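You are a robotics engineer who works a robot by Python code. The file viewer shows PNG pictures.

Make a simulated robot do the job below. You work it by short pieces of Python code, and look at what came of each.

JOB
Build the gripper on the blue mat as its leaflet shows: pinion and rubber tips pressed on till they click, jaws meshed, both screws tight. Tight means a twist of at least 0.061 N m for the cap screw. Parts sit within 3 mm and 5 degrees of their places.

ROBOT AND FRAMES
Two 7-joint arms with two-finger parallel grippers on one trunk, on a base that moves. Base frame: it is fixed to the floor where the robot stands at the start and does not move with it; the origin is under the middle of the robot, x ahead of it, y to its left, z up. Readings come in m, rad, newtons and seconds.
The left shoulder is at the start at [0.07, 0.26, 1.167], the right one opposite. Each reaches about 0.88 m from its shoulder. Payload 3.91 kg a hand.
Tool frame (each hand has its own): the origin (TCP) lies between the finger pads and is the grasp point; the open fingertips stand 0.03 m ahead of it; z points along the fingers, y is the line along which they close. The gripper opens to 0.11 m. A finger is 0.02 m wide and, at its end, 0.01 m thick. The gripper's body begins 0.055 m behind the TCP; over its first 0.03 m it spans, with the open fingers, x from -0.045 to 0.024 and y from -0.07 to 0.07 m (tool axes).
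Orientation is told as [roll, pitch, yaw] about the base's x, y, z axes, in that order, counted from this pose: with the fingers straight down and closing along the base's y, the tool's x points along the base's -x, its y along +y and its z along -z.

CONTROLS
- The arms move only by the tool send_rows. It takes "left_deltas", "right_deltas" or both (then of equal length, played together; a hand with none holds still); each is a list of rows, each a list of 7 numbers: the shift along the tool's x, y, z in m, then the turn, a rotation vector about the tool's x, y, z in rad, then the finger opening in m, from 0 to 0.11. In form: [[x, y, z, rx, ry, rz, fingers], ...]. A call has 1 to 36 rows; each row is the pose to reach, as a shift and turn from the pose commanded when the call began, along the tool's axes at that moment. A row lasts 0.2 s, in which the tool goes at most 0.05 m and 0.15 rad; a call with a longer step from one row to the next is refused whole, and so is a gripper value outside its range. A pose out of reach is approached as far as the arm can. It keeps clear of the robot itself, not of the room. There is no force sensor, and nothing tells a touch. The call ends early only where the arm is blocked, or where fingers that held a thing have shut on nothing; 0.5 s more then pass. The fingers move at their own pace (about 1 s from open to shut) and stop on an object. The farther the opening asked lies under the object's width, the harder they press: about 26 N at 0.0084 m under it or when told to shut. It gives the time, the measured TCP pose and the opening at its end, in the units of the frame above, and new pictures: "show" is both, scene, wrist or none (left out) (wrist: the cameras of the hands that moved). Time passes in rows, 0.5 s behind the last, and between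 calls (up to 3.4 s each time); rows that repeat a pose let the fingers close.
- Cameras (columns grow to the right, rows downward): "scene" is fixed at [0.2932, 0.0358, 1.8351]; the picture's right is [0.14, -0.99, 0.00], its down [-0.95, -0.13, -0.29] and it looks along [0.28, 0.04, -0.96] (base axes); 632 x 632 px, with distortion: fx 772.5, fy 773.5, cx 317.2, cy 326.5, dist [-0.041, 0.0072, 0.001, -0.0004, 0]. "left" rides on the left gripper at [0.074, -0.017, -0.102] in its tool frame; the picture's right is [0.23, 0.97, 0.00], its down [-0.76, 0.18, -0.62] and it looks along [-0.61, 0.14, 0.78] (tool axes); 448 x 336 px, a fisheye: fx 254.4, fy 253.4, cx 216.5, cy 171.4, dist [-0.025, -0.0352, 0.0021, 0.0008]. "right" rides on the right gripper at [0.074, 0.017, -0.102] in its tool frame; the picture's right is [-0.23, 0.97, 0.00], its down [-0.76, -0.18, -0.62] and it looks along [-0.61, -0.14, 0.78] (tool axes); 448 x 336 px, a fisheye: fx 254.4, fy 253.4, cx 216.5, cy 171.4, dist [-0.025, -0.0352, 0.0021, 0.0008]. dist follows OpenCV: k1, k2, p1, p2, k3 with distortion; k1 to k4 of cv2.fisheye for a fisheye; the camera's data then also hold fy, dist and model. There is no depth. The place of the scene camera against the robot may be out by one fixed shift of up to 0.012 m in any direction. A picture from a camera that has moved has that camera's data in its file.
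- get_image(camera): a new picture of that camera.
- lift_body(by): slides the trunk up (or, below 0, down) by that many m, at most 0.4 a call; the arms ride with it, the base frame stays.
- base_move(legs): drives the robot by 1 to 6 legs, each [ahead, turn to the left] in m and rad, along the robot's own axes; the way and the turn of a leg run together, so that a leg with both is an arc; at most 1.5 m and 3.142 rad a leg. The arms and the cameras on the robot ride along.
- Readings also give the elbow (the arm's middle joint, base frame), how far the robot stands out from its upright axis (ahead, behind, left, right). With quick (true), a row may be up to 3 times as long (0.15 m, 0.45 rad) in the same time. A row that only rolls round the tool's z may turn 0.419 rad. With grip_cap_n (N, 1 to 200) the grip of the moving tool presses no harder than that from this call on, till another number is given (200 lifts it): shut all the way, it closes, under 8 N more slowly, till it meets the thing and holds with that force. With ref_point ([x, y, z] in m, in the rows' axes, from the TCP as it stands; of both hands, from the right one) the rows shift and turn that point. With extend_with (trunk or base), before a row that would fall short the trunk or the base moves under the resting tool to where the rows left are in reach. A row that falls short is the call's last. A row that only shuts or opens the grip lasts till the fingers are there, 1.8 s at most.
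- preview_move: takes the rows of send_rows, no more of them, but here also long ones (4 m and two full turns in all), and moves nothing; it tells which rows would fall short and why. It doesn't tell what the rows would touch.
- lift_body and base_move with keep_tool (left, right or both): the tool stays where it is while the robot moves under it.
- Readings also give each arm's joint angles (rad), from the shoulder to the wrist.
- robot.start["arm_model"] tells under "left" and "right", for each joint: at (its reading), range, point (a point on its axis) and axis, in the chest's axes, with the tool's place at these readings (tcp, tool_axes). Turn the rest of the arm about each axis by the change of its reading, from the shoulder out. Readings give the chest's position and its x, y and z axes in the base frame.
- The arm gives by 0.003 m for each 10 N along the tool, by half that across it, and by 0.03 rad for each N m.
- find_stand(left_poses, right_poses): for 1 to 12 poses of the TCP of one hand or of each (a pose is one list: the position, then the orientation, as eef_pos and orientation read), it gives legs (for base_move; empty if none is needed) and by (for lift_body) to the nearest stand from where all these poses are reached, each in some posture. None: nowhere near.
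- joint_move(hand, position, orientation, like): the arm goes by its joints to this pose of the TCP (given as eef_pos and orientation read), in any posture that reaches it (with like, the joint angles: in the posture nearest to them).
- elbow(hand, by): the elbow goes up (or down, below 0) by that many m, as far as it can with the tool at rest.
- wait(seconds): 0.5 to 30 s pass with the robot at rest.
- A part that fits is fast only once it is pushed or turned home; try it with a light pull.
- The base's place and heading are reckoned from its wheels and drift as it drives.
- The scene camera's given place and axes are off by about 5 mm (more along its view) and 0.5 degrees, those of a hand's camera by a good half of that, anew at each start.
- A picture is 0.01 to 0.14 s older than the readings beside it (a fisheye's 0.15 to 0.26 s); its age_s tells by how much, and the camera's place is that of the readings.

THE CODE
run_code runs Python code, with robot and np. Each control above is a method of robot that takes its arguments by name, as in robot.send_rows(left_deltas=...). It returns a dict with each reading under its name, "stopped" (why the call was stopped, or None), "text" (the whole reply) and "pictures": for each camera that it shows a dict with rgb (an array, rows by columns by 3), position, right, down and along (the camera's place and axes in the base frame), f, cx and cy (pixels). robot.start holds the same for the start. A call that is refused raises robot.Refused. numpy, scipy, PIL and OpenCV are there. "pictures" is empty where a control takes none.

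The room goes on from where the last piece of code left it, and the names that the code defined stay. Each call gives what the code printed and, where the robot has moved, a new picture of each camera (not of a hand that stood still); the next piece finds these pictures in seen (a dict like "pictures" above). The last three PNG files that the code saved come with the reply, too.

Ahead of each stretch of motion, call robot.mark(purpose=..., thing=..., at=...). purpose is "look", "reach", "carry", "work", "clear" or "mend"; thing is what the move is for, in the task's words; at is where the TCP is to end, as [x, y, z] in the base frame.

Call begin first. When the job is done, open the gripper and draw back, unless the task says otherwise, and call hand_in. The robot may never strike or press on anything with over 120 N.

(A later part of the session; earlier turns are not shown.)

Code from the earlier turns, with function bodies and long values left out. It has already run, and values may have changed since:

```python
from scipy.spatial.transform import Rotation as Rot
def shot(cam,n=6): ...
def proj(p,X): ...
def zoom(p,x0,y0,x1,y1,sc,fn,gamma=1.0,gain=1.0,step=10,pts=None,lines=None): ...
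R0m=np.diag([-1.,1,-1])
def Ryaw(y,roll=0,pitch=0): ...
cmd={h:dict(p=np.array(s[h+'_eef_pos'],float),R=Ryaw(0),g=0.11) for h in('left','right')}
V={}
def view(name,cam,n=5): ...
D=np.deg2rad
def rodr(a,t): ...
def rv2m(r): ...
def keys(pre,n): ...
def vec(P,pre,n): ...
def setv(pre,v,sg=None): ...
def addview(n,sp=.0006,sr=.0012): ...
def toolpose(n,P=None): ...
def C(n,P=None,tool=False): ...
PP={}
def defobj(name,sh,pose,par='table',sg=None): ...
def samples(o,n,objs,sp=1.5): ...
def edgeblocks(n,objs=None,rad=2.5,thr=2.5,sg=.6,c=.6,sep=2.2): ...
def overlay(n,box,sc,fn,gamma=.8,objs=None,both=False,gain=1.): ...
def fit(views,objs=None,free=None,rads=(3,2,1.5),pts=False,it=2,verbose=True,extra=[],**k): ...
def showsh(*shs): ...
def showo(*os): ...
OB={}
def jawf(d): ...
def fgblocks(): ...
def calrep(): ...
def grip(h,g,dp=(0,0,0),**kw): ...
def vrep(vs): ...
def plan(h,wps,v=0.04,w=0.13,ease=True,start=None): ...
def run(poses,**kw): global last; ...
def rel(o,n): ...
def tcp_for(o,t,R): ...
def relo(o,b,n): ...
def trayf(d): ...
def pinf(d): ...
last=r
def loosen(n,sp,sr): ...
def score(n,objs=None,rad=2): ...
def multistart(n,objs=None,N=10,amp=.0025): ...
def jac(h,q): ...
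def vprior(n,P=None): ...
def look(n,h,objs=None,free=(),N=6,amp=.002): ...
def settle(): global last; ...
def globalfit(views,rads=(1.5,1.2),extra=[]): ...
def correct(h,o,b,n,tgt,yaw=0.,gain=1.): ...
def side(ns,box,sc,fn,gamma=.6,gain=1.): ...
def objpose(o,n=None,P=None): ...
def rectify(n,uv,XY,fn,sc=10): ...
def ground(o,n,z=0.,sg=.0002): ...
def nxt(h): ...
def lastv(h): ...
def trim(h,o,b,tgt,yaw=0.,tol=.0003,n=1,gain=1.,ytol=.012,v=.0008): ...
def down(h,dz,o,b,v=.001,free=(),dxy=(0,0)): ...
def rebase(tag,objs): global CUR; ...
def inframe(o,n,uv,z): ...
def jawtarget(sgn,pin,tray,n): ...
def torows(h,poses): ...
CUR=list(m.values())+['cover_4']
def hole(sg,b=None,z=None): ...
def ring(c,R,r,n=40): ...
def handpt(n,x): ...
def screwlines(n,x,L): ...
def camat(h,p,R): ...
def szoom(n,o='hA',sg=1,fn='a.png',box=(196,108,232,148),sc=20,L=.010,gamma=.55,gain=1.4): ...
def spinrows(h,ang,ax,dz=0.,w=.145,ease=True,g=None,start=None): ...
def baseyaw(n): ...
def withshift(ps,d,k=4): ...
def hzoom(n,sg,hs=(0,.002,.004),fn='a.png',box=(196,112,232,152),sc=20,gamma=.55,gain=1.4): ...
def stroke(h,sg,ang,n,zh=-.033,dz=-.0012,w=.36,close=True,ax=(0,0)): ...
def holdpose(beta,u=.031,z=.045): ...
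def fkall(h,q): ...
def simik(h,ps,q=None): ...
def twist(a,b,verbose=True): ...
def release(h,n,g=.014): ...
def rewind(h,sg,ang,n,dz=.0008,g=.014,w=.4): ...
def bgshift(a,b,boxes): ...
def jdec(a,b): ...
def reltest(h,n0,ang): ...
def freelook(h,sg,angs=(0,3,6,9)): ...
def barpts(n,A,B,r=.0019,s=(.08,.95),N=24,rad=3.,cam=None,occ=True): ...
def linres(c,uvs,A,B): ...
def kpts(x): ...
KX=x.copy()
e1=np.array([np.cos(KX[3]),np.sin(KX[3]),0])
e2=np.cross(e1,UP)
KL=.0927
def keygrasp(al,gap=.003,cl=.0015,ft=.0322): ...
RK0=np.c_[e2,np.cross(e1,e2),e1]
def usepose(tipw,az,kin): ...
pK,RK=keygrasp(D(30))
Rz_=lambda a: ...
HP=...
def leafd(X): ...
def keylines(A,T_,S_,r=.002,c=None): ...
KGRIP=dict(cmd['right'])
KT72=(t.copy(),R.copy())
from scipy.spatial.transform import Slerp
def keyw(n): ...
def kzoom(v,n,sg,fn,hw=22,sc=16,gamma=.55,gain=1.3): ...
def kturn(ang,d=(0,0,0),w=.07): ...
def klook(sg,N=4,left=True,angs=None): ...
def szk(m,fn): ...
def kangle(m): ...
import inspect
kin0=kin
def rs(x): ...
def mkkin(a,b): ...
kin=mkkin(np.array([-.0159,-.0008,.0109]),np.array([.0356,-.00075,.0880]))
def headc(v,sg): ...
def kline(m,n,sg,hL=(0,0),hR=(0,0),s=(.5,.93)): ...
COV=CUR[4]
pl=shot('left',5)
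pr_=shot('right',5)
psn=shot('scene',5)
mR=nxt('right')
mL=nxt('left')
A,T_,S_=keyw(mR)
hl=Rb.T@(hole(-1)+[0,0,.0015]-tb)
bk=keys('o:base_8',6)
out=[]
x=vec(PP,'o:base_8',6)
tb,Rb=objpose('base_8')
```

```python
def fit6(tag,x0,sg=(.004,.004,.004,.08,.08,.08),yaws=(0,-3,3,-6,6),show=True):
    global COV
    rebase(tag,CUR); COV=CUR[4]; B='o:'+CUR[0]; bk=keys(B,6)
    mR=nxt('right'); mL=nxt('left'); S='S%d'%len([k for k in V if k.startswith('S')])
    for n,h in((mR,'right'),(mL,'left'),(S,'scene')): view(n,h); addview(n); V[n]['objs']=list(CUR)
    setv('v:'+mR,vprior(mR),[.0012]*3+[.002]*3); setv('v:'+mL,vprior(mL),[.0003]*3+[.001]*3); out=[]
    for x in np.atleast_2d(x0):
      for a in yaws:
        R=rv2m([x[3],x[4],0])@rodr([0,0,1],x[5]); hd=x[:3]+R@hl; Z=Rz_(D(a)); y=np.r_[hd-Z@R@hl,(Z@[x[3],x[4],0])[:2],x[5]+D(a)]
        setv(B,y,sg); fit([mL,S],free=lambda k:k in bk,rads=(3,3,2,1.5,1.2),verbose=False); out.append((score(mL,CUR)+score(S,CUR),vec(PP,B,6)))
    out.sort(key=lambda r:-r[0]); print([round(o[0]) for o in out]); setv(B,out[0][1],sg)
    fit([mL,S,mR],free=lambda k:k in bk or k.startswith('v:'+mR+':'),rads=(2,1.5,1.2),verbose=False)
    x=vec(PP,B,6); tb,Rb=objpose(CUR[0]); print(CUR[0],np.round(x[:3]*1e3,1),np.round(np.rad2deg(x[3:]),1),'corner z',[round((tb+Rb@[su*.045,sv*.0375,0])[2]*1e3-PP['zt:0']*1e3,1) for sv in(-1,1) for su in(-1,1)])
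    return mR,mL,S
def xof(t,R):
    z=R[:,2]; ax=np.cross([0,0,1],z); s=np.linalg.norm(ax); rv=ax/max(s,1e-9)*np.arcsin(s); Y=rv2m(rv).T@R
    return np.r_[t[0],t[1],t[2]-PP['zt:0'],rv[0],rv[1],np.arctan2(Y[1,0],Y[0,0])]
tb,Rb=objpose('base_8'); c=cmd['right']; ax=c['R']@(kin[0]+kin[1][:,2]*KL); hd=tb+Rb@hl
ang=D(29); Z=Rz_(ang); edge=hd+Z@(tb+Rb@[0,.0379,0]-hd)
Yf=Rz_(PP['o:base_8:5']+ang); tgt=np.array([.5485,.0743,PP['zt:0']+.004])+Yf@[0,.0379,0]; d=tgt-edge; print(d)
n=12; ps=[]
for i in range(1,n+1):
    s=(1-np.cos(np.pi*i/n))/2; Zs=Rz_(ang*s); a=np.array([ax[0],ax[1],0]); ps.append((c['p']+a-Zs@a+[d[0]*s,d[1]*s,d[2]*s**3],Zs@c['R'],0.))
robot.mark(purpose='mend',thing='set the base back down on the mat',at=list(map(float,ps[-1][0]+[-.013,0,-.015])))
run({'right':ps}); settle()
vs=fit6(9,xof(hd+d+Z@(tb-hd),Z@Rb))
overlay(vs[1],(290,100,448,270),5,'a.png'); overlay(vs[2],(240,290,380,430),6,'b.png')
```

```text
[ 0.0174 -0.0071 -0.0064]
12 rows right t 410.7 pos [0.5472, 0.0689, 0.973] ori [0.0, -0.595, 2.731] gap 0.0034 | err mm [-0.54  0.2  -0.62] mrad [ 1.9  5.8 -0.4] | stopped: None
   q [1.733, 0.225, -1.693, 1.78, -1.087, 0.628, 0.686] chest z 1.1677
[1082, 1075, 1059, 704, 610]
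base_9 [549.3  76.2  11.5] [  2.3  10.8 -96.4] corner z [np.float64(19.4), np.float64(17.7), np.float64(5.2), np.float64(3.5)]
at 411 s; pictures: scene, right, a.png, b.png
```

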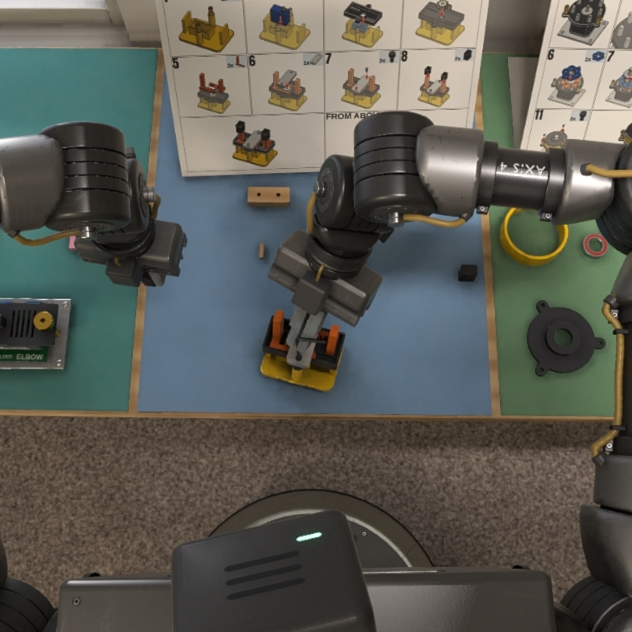

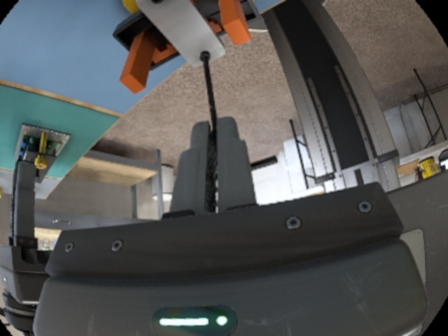

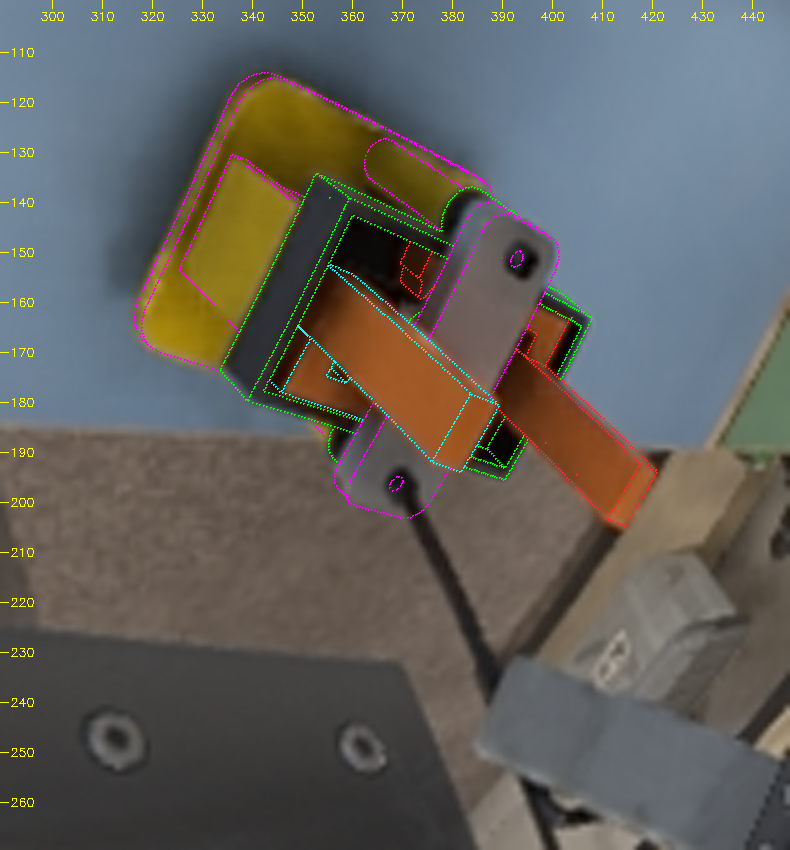

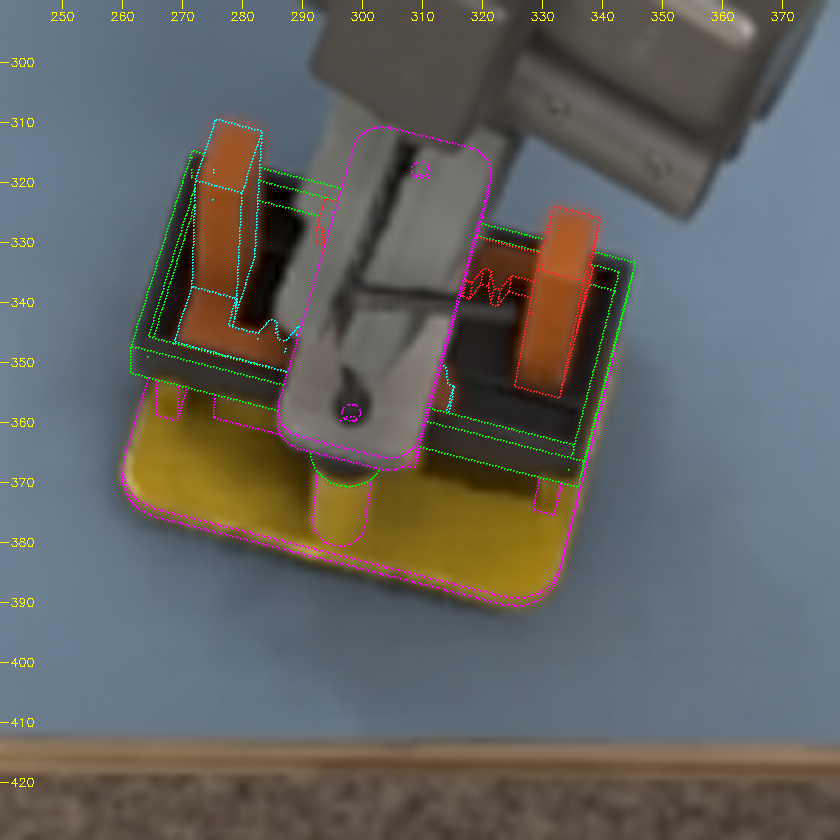

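```python
tb,Rb=objpose(CUR[0]); x=vec(PP,'o:'+CUR[0],6); c=cmd['right']; hd=tb+Rb@hl; edge=tb+Rb@[0,.0379,0]; Yf=Rz_(x[5]); rv=np.array([x[3],x[4],0])
ps=[(c['p']+[0,0,-dz],c['R'],0.) for dz in(.0008,.002,.003)]
for s in(.08,.2,.35,.5,.65,.78,.88,.94,.96):
    dh=edge+rv2m(rv*(1-s))@Yf@(hl-[0,.0379,0])-hd; ps.append((c['p']+dh+[0,0,-.0036],c['R'],0.))
print(ps[-1][0],dh)
run({'right':ps}); settle()
t_=edge-Yf@[0,.0379,0]
vs=fit6(10,[t_[0],t_[1],.0005,0,0,x[5]],yaws=(0,-2,2))
overlay(vs[1],(290,100,448,270),5,'a.png'); overlay(vs[2],(240,290,380,430),6,'b.png'); kzoom(vs[0],vs[0],-1,'c.png'); print((keyw(vs[0])[1]-hole(-1)-[0,0,.004])*1e3)
```

```text
[0.5351 0.0714 0.9588] [-0.0127  0.0027 -0.0113]
12 rows right t 413.7 pos [0.5372, 0.0715, 0.9601] ori [-0.005, -0.589, 2.734] gap 0.0034 | err mm [2.13 0.12 1.35] mrad [ 3.4 -1.3 -0.2] | stopped: None
   q [1.705, 0.22, -1.691, 1.812, -1.075, 0.579, 0.71] chest z 1.1688
[1228, 1227, 1209]
base_10 [550.5  75.5   0.5] [  0.1  -0.6 -96.7] corner z [np.float64(0.3), np.float64(0.0), np.float64(1.0), np.float64(0.8)]
[0.5779 1.0086 0.3205]
at 414 s; pictures: scene, right, a.png, b.png, c.png
```

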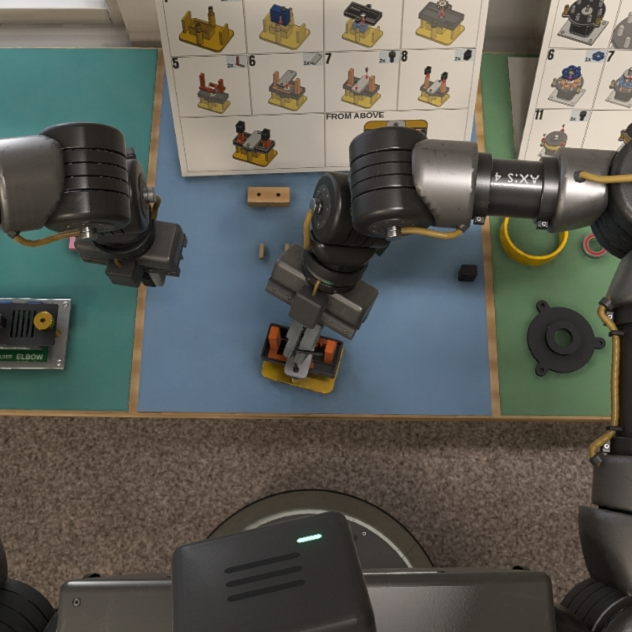

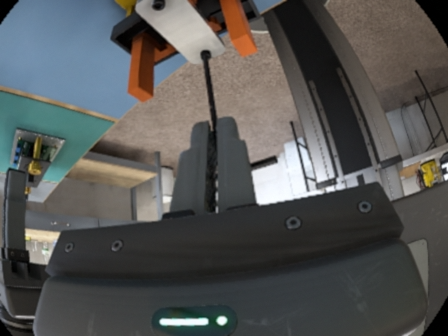

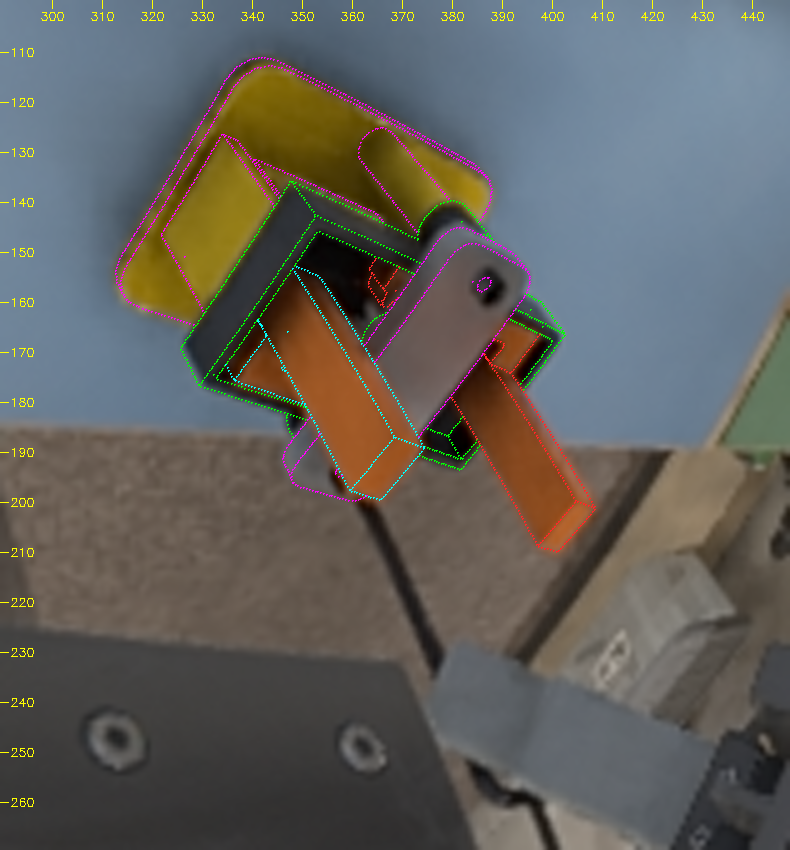

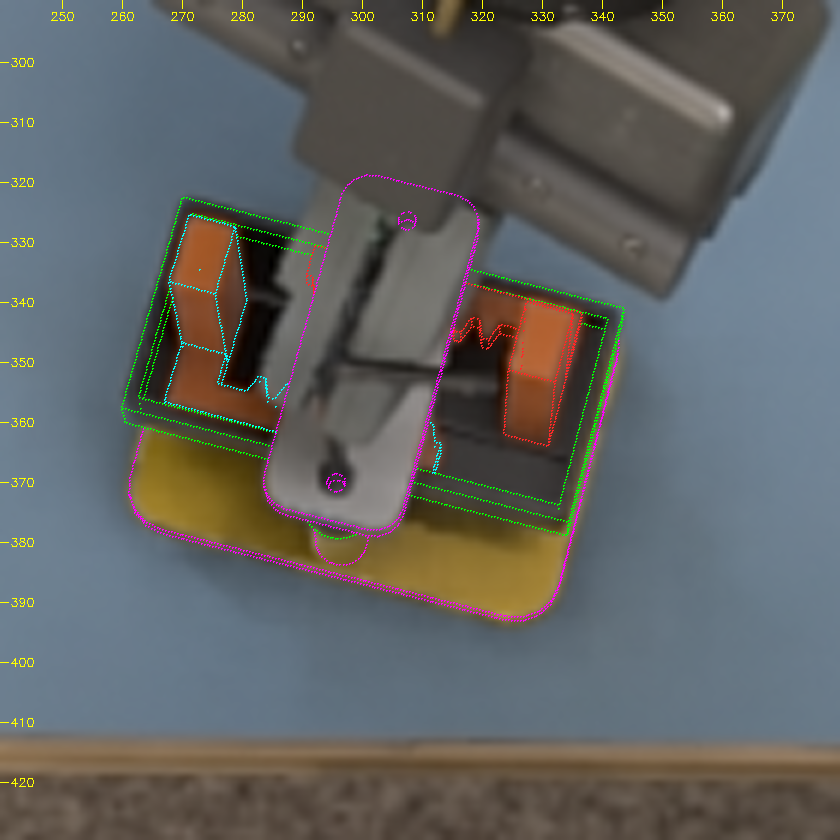

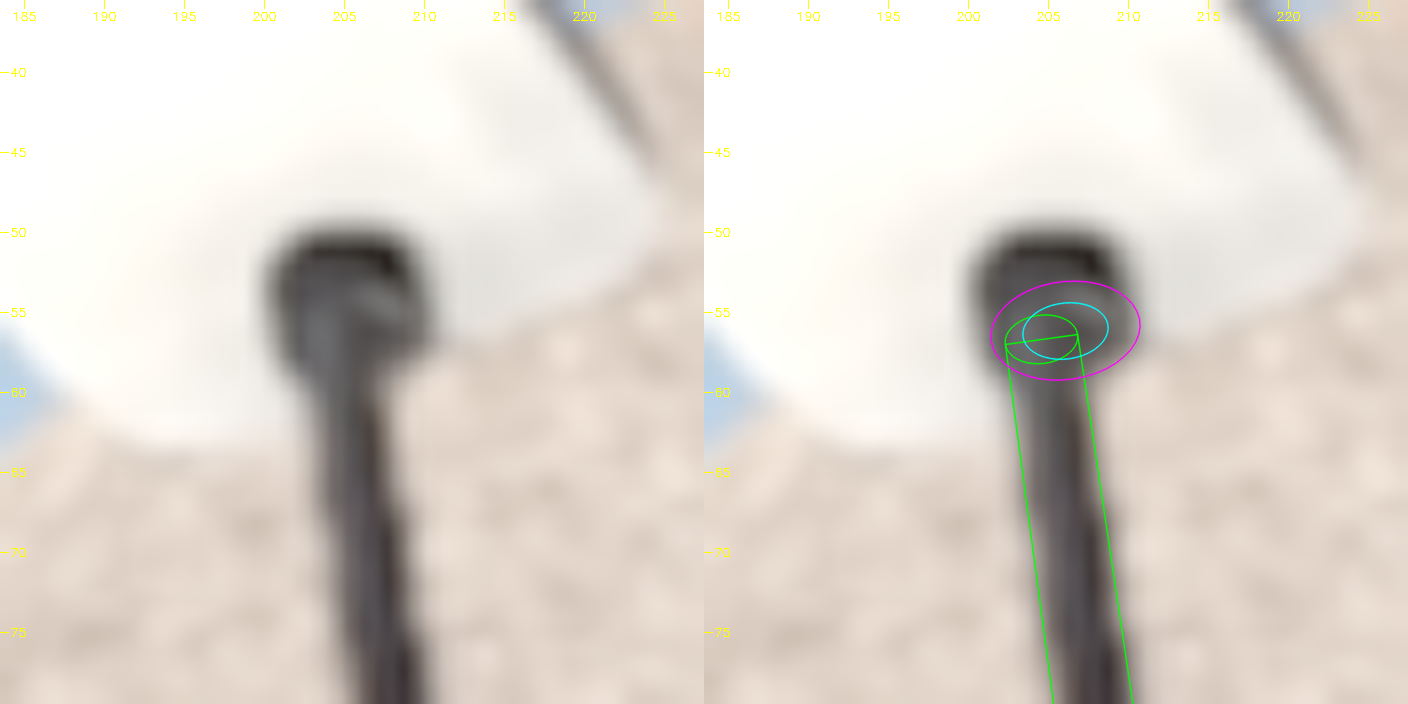

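```python
c=cmd['right']; robot.mark(purpose='clear',thing='hex key off the second cap screw',at=list(map(float,c['p']+[.001,0,.014])))
run({'right':[(c['p']+[.001,0,dz],c['R'],0.) for dz in(.002,.006,.011,.014)]}); settle()
x=vec(PP,'o:'+CUR[0],6)
vs=fit6(11,[x[0],x[1],0,0,0,x[5]],yaws=(0,-1,1))
overlay(vs[1],(290,100,448,270),5,'a.png'); kzoom(vs[0],vs[0],-1,'b.png'); szk(vs[0],'c.png'); print((keyw(vs[0])[1]-hole(-1)-[0,0,.004])*1e3)
print(KGRIP,KT72,pK,RK,RK0,KX,e1,e2); print(HP)
```

```text
4 rows right t 415.4 pos [0.5366, 0.0704, 0.9721] ori [-0.003, -0.589, 2.732] gap 0.0034 | err mm [ 0.53 -0.98 -0.65] mrad [ 1.8 -0.7 -1.1] | stopped: None
   q [1.726, 0.225, -1.674, 1.815, -1.087, 0.604, 0.721] chest z 1.1687
[1269, 1266, 1264]
base_11 [550.4  75.5   0.6] [  0.2  -0.5 -96.7] corner z [np.float64(0.4), np.float64(0.1), np.float64(1.0), np.float64(0.7)]
[ 1.5963  0.0587 13.274 ]
{'p': array([0.7838, 0.0099, 0.8275]), 'R': array([[-0.0608,  0.9926, -0.1053],
       [ 0.4963,  0.1216,  0.8596],
       [ 0.866 ,  0.    , -0.5   ]]), 'g': 0.0} (array([0.7845, 0.0094, 0.8272]), array([[-0.0594,  0.9926, -0.106 ],
       [ 0.4931,  0.1215,  0.8615],
       [ 0.8679, -0.0011, -0.4967]])) [0.7851 0.0076 0.8266] [[-0.0608  0.9926 -0.1053]
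 [ 0.4963  0.1216  0.8596]
 [ 0.866   0.     -0.5   ]] [[ 0.9926 -0.     -0.1216]
 [ 0.1216  0.      0.9926]
 [-0.     -1.      0.    ]] [0.7847 0.0112 0.8098 1.6927 0.0927] [-0.1216  0.9926  0.    ] [ 0.9926  0.1216 -0.    ]
[[ 0.099  0.017 -0.102]
 [ 0.1    0.017 -0.17 ]
 [ 0.024  0.062 -0.055]
 [ 0.024 -0.062 -0.055]
 [-0.024  0.062 -0.055]
 [-0.024 -0.062 -0.055]
 [-0.045  0.02  -0.055]
 [-0.045 -0.02  -0.055]
 [-0.05   0.    -0.1  ]
 [-0.01   0.     0.032]]
at 416 s; pictures: scene, right, a.png, b.png, c.png
```

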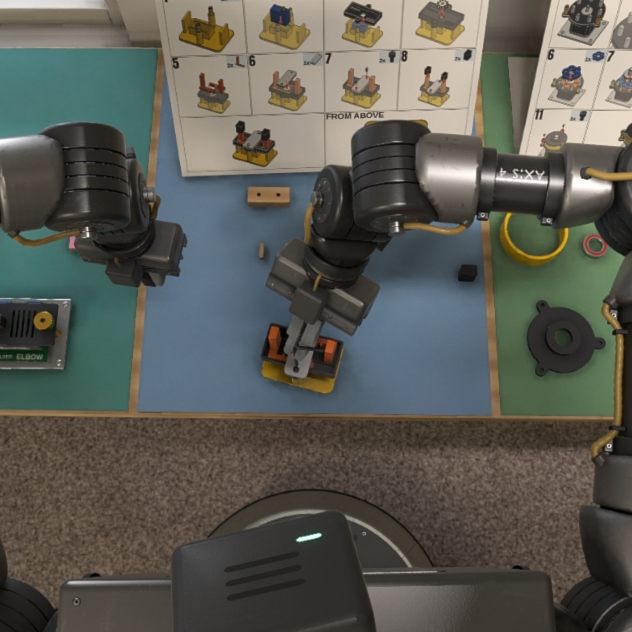

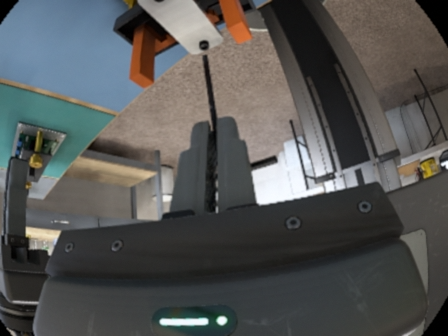

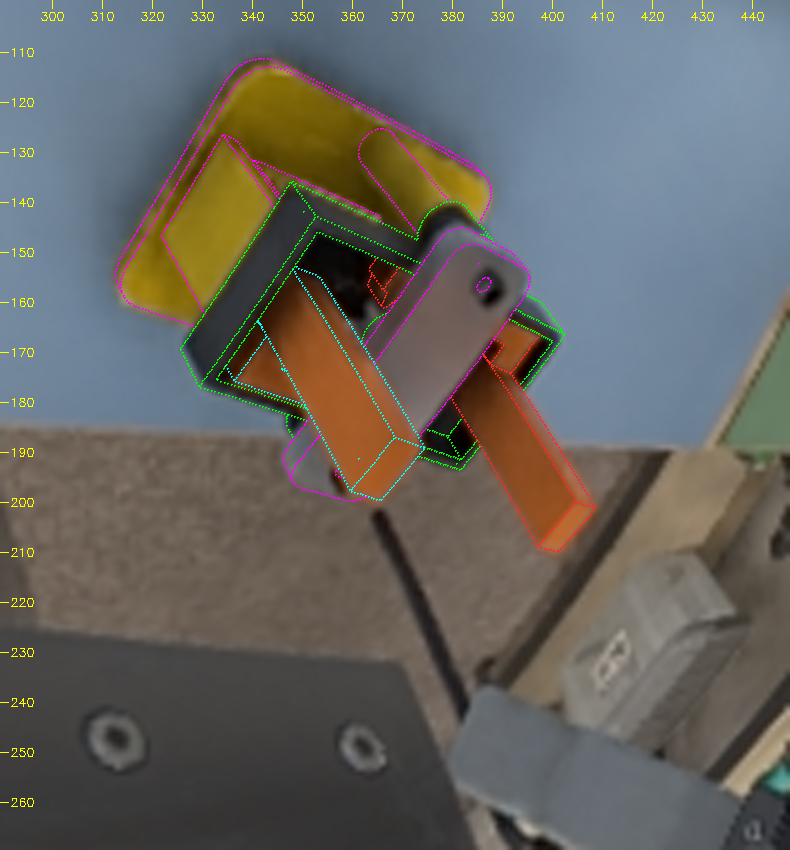

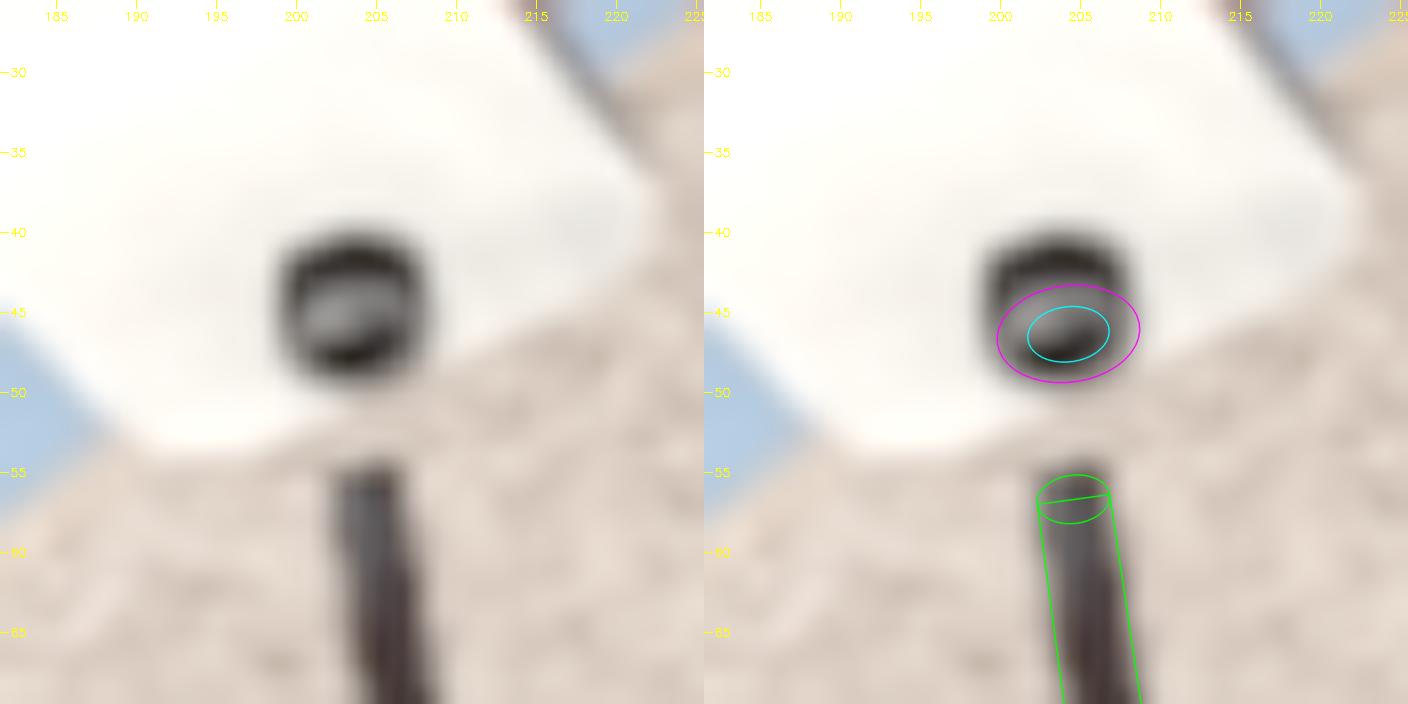

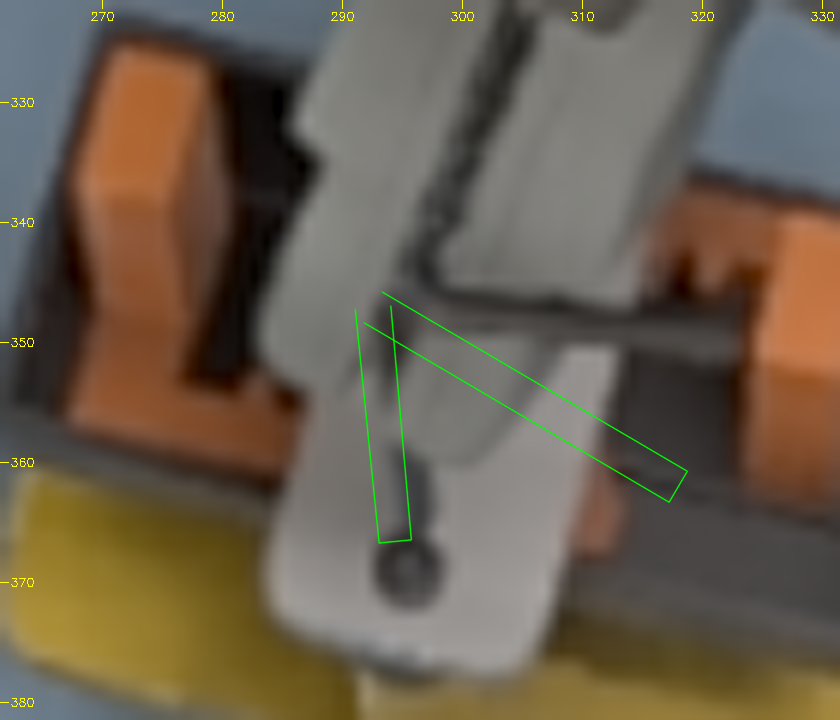

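```python
B='o:'+CUR[0]; x=vec(PP,B,6); setv(B,[x[0],x[1],0,0,0,x[5]],[.002,.002,1e-6,1e-6,1e-6,.02]); bk=keys(B,6)
fit([vs[2]],free=lambda k:k in bk,rads=(2,1.5,1.2)); showo(CUR[0])
RL=RK0@kin[1].T; bendw=KGRIP['p']+KGRIP['R']@kin0[0]; print('bend cmd',bendw)
pL=bendw-RL@kin[0]; hov=pL+[0,0,.012]; print(pL)
c=cmd['right']; arm=kin[0]+kin[1][:,2]*KL; tip0=c['p']+c['R']@arm; tip1=hov+RL@arm
sl=Slerp([0,1],Rot.from_matrix([c['R'],RL])); print(np.rad2deg(Rot.from_matrix(c['R'].T@RL).magnitude()))
from scipy.interpolate import CubicSpline, PchipInterpolator
n=26; sp=np.ones(n); sp[:4]=[.05,.2,.5,.8]; sp[-5:]=[.8,.5,.2,.03,0]; sr=np.cumsum(sp)/sp.sum()
cs=PchipInterpolator([0,4,12,20,23,25,26],[tip0,tip0+[.004,0,.05],[.65,.06,.955],tip1+[-.012,0,.06],tip1+[0,0,.02],tip1+[0,0,.002],tip1])
PS=[(cs(i+1)-sl(min(1,sr[i])).as_matrix()@arm,sl(min(1,sr[i])).as_matrix(),0.) for i in range(n)]
q=simik('right',PS)
for i in range(0,n,2):
    p,R,_=PS[i]; H=p+HP@R.T; print(i,np.round(p,3),'tip',np.round(p+R@arm,3),'q',np.round(q[i][0],2),'leaf',np.round(np.min(leafd(H)),3),'minz',round(H[:,2].min(),3),'maxy',round(max(H[:,1].max(),q[i][1][:,1].max()),3),'elbow',np.round(q[i][1][3],2),round(q[i][2],4))
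print(robot.preview_move(right_deltas=torows('right',PS))['text'][:300])
print(OB['tA'],vec(PP,'o:tA',6),[(k,round(v*1e3,2)) for k,v in PP.items() if k.startswith('s:jaw') or k.startswith('s:tip')])
```

```text
S17/base_11 166 0.40; S17/tray_11 248 0.16; S17/jawP_11 85 0.25; S17/jawQ_11 48 0.35; S17/cover_11 100 0.25
base_11 [550.17  75.29  -0.  ] deg [ -0.    -0.   -96.92] sd [0.06 0.05 0.   0.   0.   1.63]
bend cmd [0.7836 0.0115 0.8099]
[0.7844 0.0114 0.8291]
138.90734049402533
0 [0.536 0.071 0.988] tip [0.519 0.08  0.895] q [ 1.75  0.22 -1.66  1.82 -1.1   0.63  0.73] leaf 0.276 minz 0.967 maxy 0.124 elbow [ 0.63 -0.24  1.23] 0.0
2 [0.534 0.068 1.015] tip [0.521 0.08  0.922] q [ 1.81  0.24 -1.63  1.86 -1.1   0.64  0.71] leaf 0.291 minz 0.993 maxy 0.12 elbow [ 0.63 -0.24  1.25] 0.0
4 [0.531 0.06  1.028] tip [0.528 0.079 0.935] q [ 1.85  0.28 -1.61  1.96 -1.08  0.57  0.59] leaf 0.302 minz 1.004 maxy 0.108 elbow [ 0.62 -0.26  1.27] 0.0
6 [0.548 0.044 1.034] tip [0.555 0.074 0.944] q [ 1.89  0.34 -1.63  2.01 -1.07  0.5   0.37] leaf 0.298 minz 1.008 maxy 0.089 elbow [ 0.62 -0.28  1.28] 0.0
8 [0.58  0.025 1.035] tip [0.594 0.066 0.951] q [ 1.91  0.42 -1.66  2.01 -1.05  0.44  0.09] leaf 0.284 minz 1.008 maxy 0.068 elbow [ 0.61 -0.31  1.29] 0.0
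10 [0.615 0.008 1.032] tip [0.633 0.061 0.955] q [ 1.9   0.5  -1.69  1.99 -1.01  0.38 -0.23] leaf 0.268 minz 1.002 maxy 0.046 elbow [ 0.61 -0.34  1.28] 0.0
12 [ 0.646 -0.001  1.021] tip [0.665 0.062 0.953] q [ 1.87  0.57 -1.72  1.96 -0.94  0.32 -0.53] leaf 0.254 minz 0.991 maxy 0.026 elbow [ 0.6  -0.36  1.26] 0.0
14 [0.68  0.001 0.997] tip [0.698 0.074 0.94 ] q [ 1.79  0.6  -1.76  1.88 -0.84  0.27 -0.86] leaf 0.212 minz 0.967 maxy 0.017 elbow [ 0.61 -0.37  1.24] 0.0
16 [0.716 0.008 0.965] tip [0.729 0.09  0.918] q [ 1.7   0.6  -1.8   1.75 -0.7   0.28 -1.21] leaf 0.163 minz 0.935 maxy 0.022 elbow [ 0.61 -0.37  1.21] 0.0
18 [0.747 0.014 0.93 ] tip [0.753 0.102 0.894] q [ 1.61  0.58 -1.84  1.6  -0.56  0.35 -1.53] leaf 0.119 minz 0.901 maxy 0.031 elbow [ 0.62 -0.37  1.17] 0.0
20 [0.77  0.012 0.895] tip [0.766 0.104 0.869] q [ 1.52  0.55 -1.89  1.44 -0.42  0.48 -1.83] leaf 0.076 minz 0.868 maxy 0.031 elbow [ 0.62 -0.36  1.14] 0.0
22 [0.783 0.011 0.862] tip [0.772 0.104 0.842] q [ 1.45  0.51 -1.92  1.29 -0.32  0.59 -2.01] leaf 0.044 minz 0.836 maxy 0.032 elbow [ 0.62 -0.34  1.12] 0.0
24 [0.784 0.011 0.843] tip [0.772 0.104 0.824] q [ 1.41  0.49 -1.93  1.24 -0.29  0.62 -2.06] leaf 0.033 minz 0.817 maxy 0.032 elbow [ 0.62 -0.34  1.1 ] 0.0
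every row is in reach
{'sh': 'tip', 'par': 'left'} [-0.0001  0.     -0.0366  0.      0.      1.5708] [('s:jaw:a', np.float64(4.98)), ('s:jaw:b', np.float64(7.5)), ('s:jaw:h', np.float64(56.77)), ('s:jaw:t', np.float64(7.91)), ('s:jaw:y0', np.float64(21.22)), ('s:jaw:yr', np.float64(14.24)), ('s:jaw:yt', np.float64(10.27)), ('s:jaw:L', np.float64(55.21)), ('s:jaw:t0', 13.9), ('s:jaw:pt', np.float64(6.28)), ('s:jaw:wr', np.float64(2.29)), ('s:jaw:wt', np.float64(0.74)), ('s:tip:a', np.float64(7.52)), ('s:tip:b', np.float64(10.38)), ('s:tip:h', np.float64(25.64))]
at 416 s; pictures: scene
```

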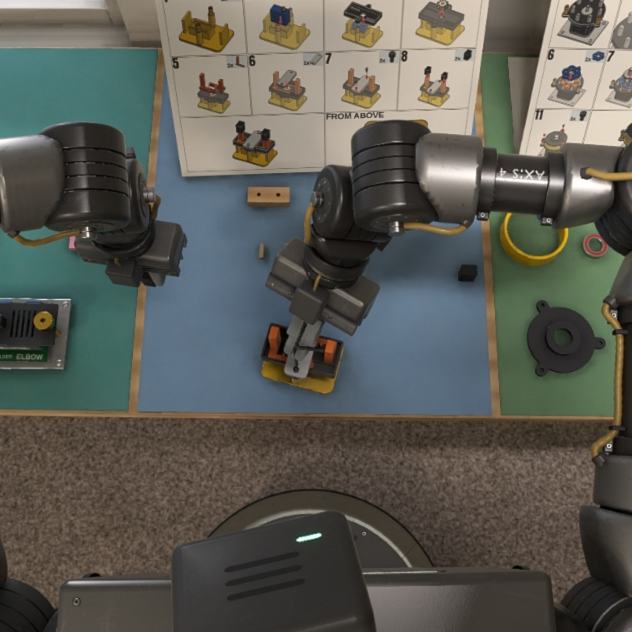

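```python
robot.mark(purpose='carry',thing='hex key back to its rests',at=list(map(float,pL)))
run({'right':PS}); settle()
print([k for k in OB if not k[-1].isdigit() or k.startswith('rest')]); print(V['R72']['objs'] if 'R72' in V else None)
m=nxt('right'); look(m,'right',objs=V['R72']['objs'],N=5,amp=.0015)
A,T_,S_=keyw(m); print('bend',np.round((A-KX[:3])*1e3,1),'tip',np.round((T_-KX[:3]-e1*KL)*1e3,1))
overlay(m,(130,0,330,200),5,'a.png'); 
p=shot('scene',9); cS=C('S12'); cS['f32']=p['f32']; zoom(cS,280,165,400,235,9,'b.png',gamma=.7,lines=keylines(A,T_,S_,.0017,cS))
```

```text
26 rows right t 421.4 pos [0.7833, 0.0133, 0.8421] ori [-0.006, 0.984, -1.455] gap 0.0034 | err mm [-1.15  1.94  0.96] mrad [ 1.7  3.6 -1.6] | stopped: None
   q [1.407, 0.492, -1.92, 1.237, -0.302, 0.621, -2.065] chest z 1.1688
['base', 'servoH', 'servo', 'baseH', 'servoB', 'trayH', 'tray', 'pinH', 'trayT', 'pin', 'jawH', 'coverH', 'block', 'scrA', 'scrB', 'tipL', 'tipR', 'hA', 'hB', 'rest1', 'rest2', 'tA']
['rest1', 'rest2', 'block']
scores [393, 390, 322, 260, 218]
R103/rest1 143 0.17; R103/rest2 75 0.23; R103/block 109 0.18
R103 tool [785.42  10.53 840.75] [ -0.35  56.39 -83.34] off [ 0.97 -0.83 -0.39  1.87  3.68 -1.03] prior [-0.05  1.26  0.03  1.31  3.73 -0.67]
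bend [-0.2 -0.4 11.7] tip [-0.1 -0.4 11.9]
at 422 s; pictures: scene, right, a.png, b.png
```

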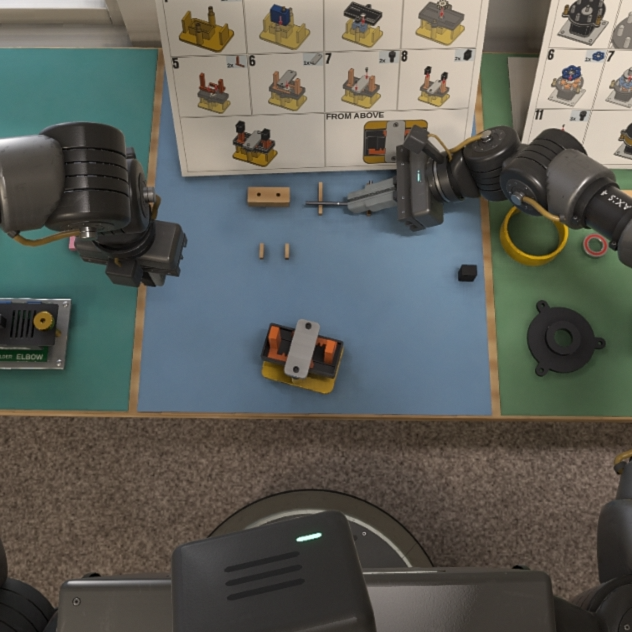

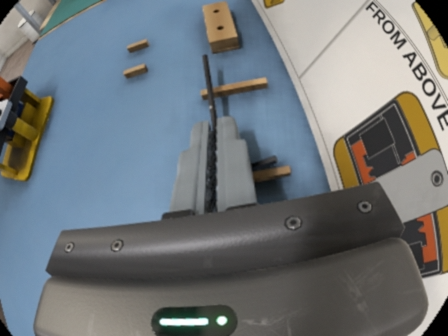

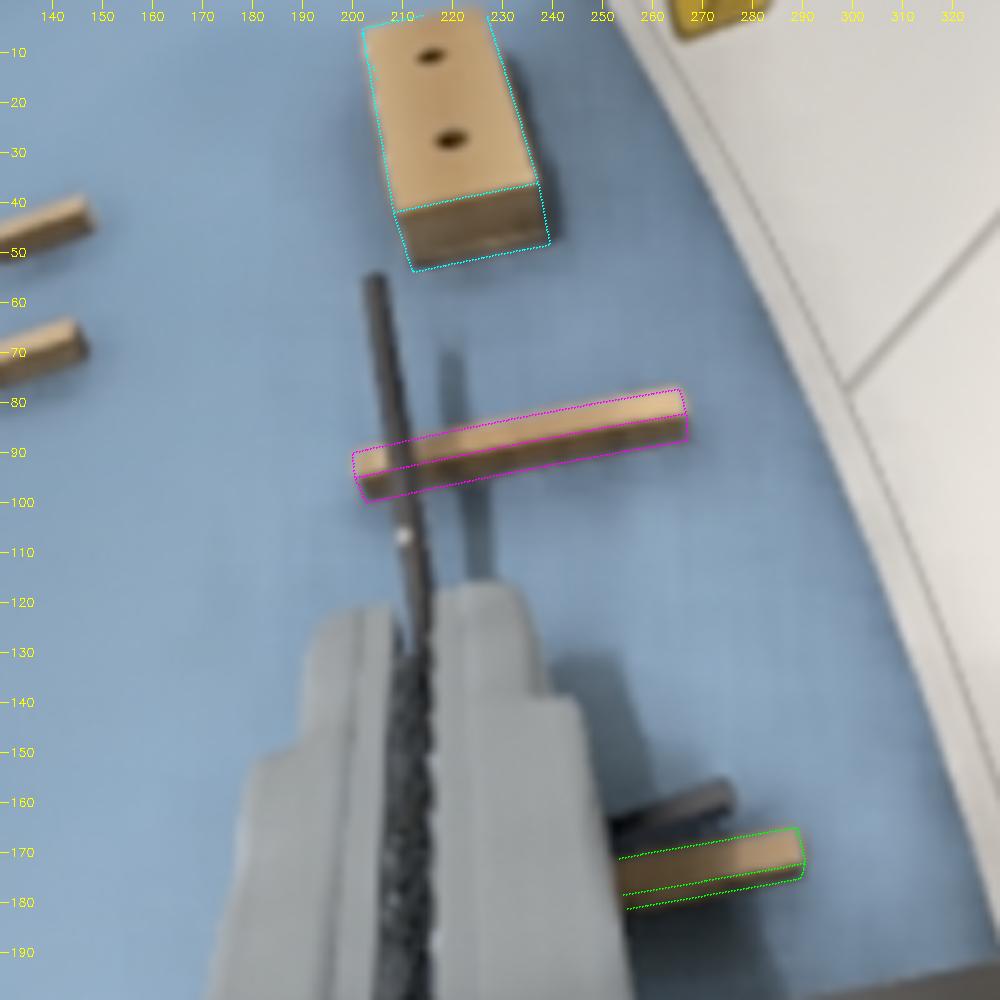

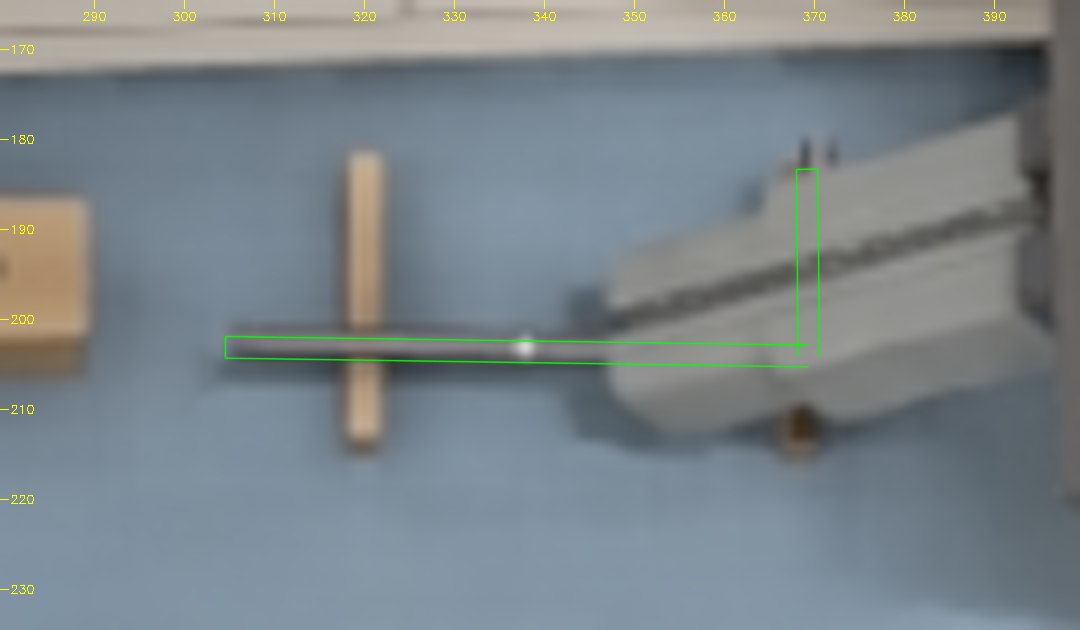

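```python
c=cmd['right']; p0=c['p']
run({'right':[(p0+[0,0,-dz],c['R'],g) for dz,g in((.004,0),(.008,0),(.0105,0),(.0115,0),(.0117,0),(.0117,.014))]}); settle()
m=nxt('right'); look(m,'right',objs=['rest1','rest2','block'],N=4,amp=.0012)
A,T_,S_=keyw(m); print('bend',np.round((A-KX[:3])*1e3,1),'tip',np.round((T_-KX[:3]-e1*KL)*1e3,1),last['right_finger_gap'])
overlay(m,(130,0,330,200),5,'a.png')
```

```text
6 rows right t 423.4 pos [0.784, 0.0121, 0.8304] ori [-0.006, 0.984, -1.455] gap 0.0141 | err mm [-0.45  0.74  0.96] mrad [ 1.7  3.6 -1.6] | stopped: None
   q [1.388, 0.483, -1.923, 1.213, -0.291, 0.628, -2.077] chest z 1.1688
scores [352, 351, 351, 350]
R104/rest1 148 0.20; R104/rest2 79 0.50; R104/block 92 0.15
R104 tool [785.29  10.68 829.68] [ -0.37  56.44 -83.37] off [ 0.84 -0.68  0.24  2.77  3.97 -1.26] prior [ 0.42  0.55  1.17  2.41  3.38 -0.22]
bend [-0.3 -0.3  0.6] tip [-0.2 -0.3  0.9] 0.0141
at 424 s; pictures: scene, right, a.png
```

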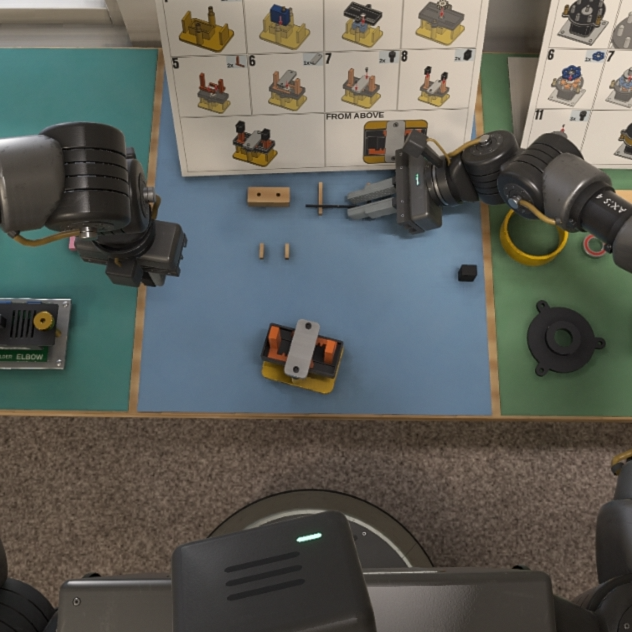

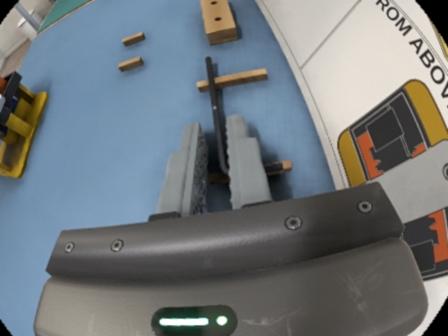

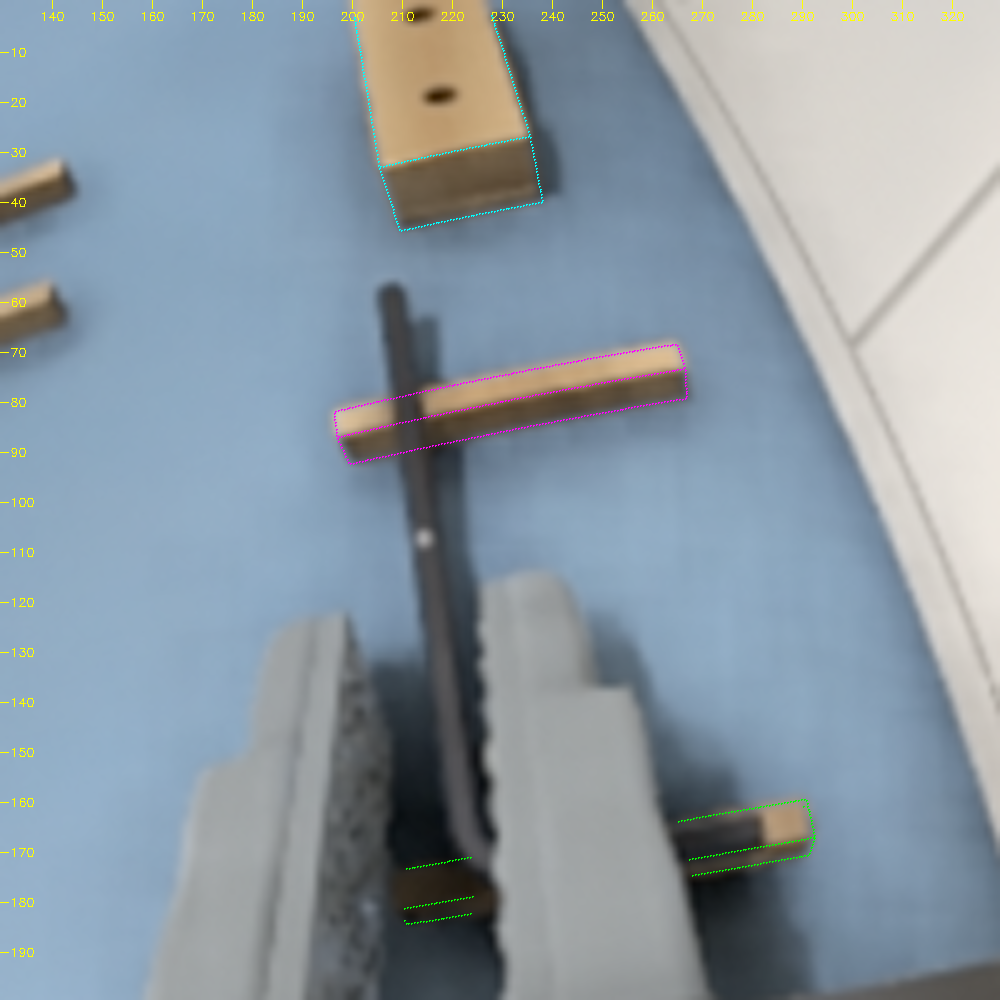

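```python
c=cmd['right']; tp,Rt=objpose('tipR'); yt=PP['o:tipR:5']; print(tp,np.rad2deg(yt))
RT=Ryaw(yt+D(270)); hovT=np.array([tp[0],tp[1],.872])
sl=Slerp([0,1],Rot.from_matrix([c['R'],RT]))
wps=[(c['p']+[0,-.006,.022],c['R'],.014),(c['p']+[-.025,-.045,.06],sl(.3).as_matrix(),.02),(hovT+[.012,.025,.025],sl(.85).as_matrix(),.028),(hovT,RT,.028)]
PS=plan('right',wps,v=.03,w=.13); q=simik('right',PS)
for i in range(0,len(PS),2):
    p,R,_=PS[i]; H=p+HP@R.T; print(i,np.round(p,3),'q',np.round(q[i][0],2),'leaf',np.round(np.min(leafd(H)),3),'minz',round(H[:,2].min(),3))
robot.mark(purpose='reach',thing='second rubber tip',at=[float(tp[0]),float(tp[1]),.837])
run({'right':PS}); settle()
print([(k,V[k]['objs']) for k in V if 'tipL' in V[k].get('objs',[]) or 'tA' in V[k].get('objs',[])])
m=nxt('right'); view(m,'right'); addview(m); V[m]['objs']=['tipR']; setv('v:'+m,vprior(m),[.002,.002,.0003,.002,.002,.002]); res=multistart(m,['tipR'],6,.0015); print([round(r[0]) for r in res])
t,R=toolpose(m); print('tip in hand',np.round((R@R0m).T@(tp-t)*1e3,2),'off',vec(PP,'v:'+m,6)*1e3,vprior(m)*1e3)
uv=proj(C(m),tp+[0,0,.013])[0]; overlay(m,(int(uv[0]-50),int(uv[1]-40),int(uv[0]+50),int(uv[1]+60)),8,'a.png',gamma=.5)
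```

```text
[ 0.7023 -0.1374  0.8003] 5.457768748558715
0 [0.784 0.009 0.839] q [ 1.4   0.5  -1.92  1.23 -0.3   0.62 -2.07] leaf 0.031 minz 0.813
2 [ 0.771 -0.015  0.871] q [ 1.55  0.55 -1.98  1.41 -0.43  0.51 -2.03] leaf 0.066 minz 0.842
4 [ 0.751 -0.049  0.891] q [ 1.72  0.56 -2.05  1.57 -0.63  0.39 -1.96] leaf 0.106 minz 0.859
6 [ 0.73  -0.085  0.894] q [ 1.83  0.53 -2.13  1.69 -0.8   0.29 -1.89] leaf 0.136 minz 0.861
8 [ 0.71  -0.122  0.888] q [ 1.89  0.47 -2.2   1.78 -0.95  0.21 -1.81] leaf 0.158 minz 0.855
10 [ 0.702 -0.137  0.872] q [ 1.88  0.44 -2.24  1.79 -0.99  0.16 -1.78] leaf 0.158 minz 0.84
12 rows right t 426.5 pos [0.7029, -0.1359, 0.8732] ori [0.006, 0.004, -1.473] gap 0.0275 | err mm [0.64 1.52 1.2 ] mrad [ 4.6 -5.6  2.5] | stopped: None
   q [1.871, 0.454, -2.204, 1.799, -1.025, 0.152, -1.787] chest z 1.1685
[('S0', ['base0', 'servo0', 'cover0', 'jawB0', 'jawA0', 'tray0', 'pin0', 'block', 'scrA', 'scrB', 'tipL', 'tipR']), ('L0', ['base0', 'servo0', 'cover0', 'jawB0', 'jawA0', 'tray0', 'pin0', 'block', 'scrA', 'scrB', 'tipL', 'tipR']), ('L1', ['base0', 'servo0', 'cover0', 'jawB0', 'jawA0', 'tray0', 'pin0', 'block', 'scrA', 'scrB', 'tipL', 'tipR']), ('R1', ['base0', 'servo0', 'cover0', 'jawB0', 'jawA0', 'block', 'scrA', 'scrB', 'tipL', 'tipR']), ('R2', ['base0', 'servo0', 'cover0', 'jawB0', 'jawA0', 'block', 'scrA', 'scrB', 'tipL', 'tipR']), ('R7', ['base0', 'servo1', 'cover0', 'jawB0', 'jawA0', 'tray0', 'pin0', 'block', 'scrA', 'scrB', 'tipL', 'tipR']), ('R8', ['base0', 'servo1', 'cover0', 'jawB0', 'jawA0', 'tray0', 'pin0', 'block', 'scrA', 'scrB', 'tipL', 'tipR', 'rest1', 'rest2']), ('R10', ['base0', 'servoH', 'cover0', 'jawB0', 'jawA0', 'tray0', 'pin0', 'block', 'scrA', 'scrB', 'tipL', 'tipR', 'rest1', 'rest2']), ('R18', ['base', 'servo', 'cover0', 'jawB0',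 'jawA0', 'block', 'scrA', 'scrB', 'tipL', 'tipR']), ('L3', ['base', 'servo', 'cover0', 'jawB0', 'jawA0', 'tray0', 'pin0', 'block', 'scrA', 'scrB', 'tipL', 'tipR']), ('L28', ['base_2', 'tray_2', 'pin_2', 'cover0', 'jawB0', 'jawA0', 'block', 'scrA', 'scrB', 'tipL', 'tipR']), ('R22', ['base_2', 'tray_2', 'pin_2', 'cover0', 'jawH', 'jawA0', 'block', 'scrA', 'scrB', 'tipL', 'tipR']), ('R33', ['base_3', 'tray_3', 'pin_3', 'cover0', 'jawP_3', 'jawA0', 'block', 'scrA', 'scrB', 'tipL', 'tipR']), ('R34', ['base_2', 'tray_2', 'pin_2', 'cover0', 'jawP_2', 'jawA0', 'block', 'scrA', 'scrB', 'tipL', 'tipR', 'rest1', 'rest2']), ('R35', ['base_2', 'tray_2', 'pin_2', 'cover0', 'jawP_2', 'jawH2', 'block', 'scrA', 'scrB', 'tipL', 'tipR', 'rest1', 'rest2']), ('R36', ['base_2', 'tray_2', 'pin_2', 'cover0', 'jawP_2', 'jawH2', 'block', 'scrA', 'scrB', 'tipL', 'tipR', 'rest1', 'rest2']), ('L87', ['tipL', 'block', 'rest1']), ('L88', ['block', 'rest1', 'tipL']), ('L89', ['block', 'rest1', 'tipL'])]
[102, 102, 102, 102, 102, 102]
tip in hand [  1.7   -1.11 -72.95] off [ 0.6949  1.5492  1.2666  3.4603 -3.3095  1.3003] [ 0.3718  1.2319  1.468   3.8378 -3.5181  1.4966]
at 427 s; pictures: scene, right, a.png
```

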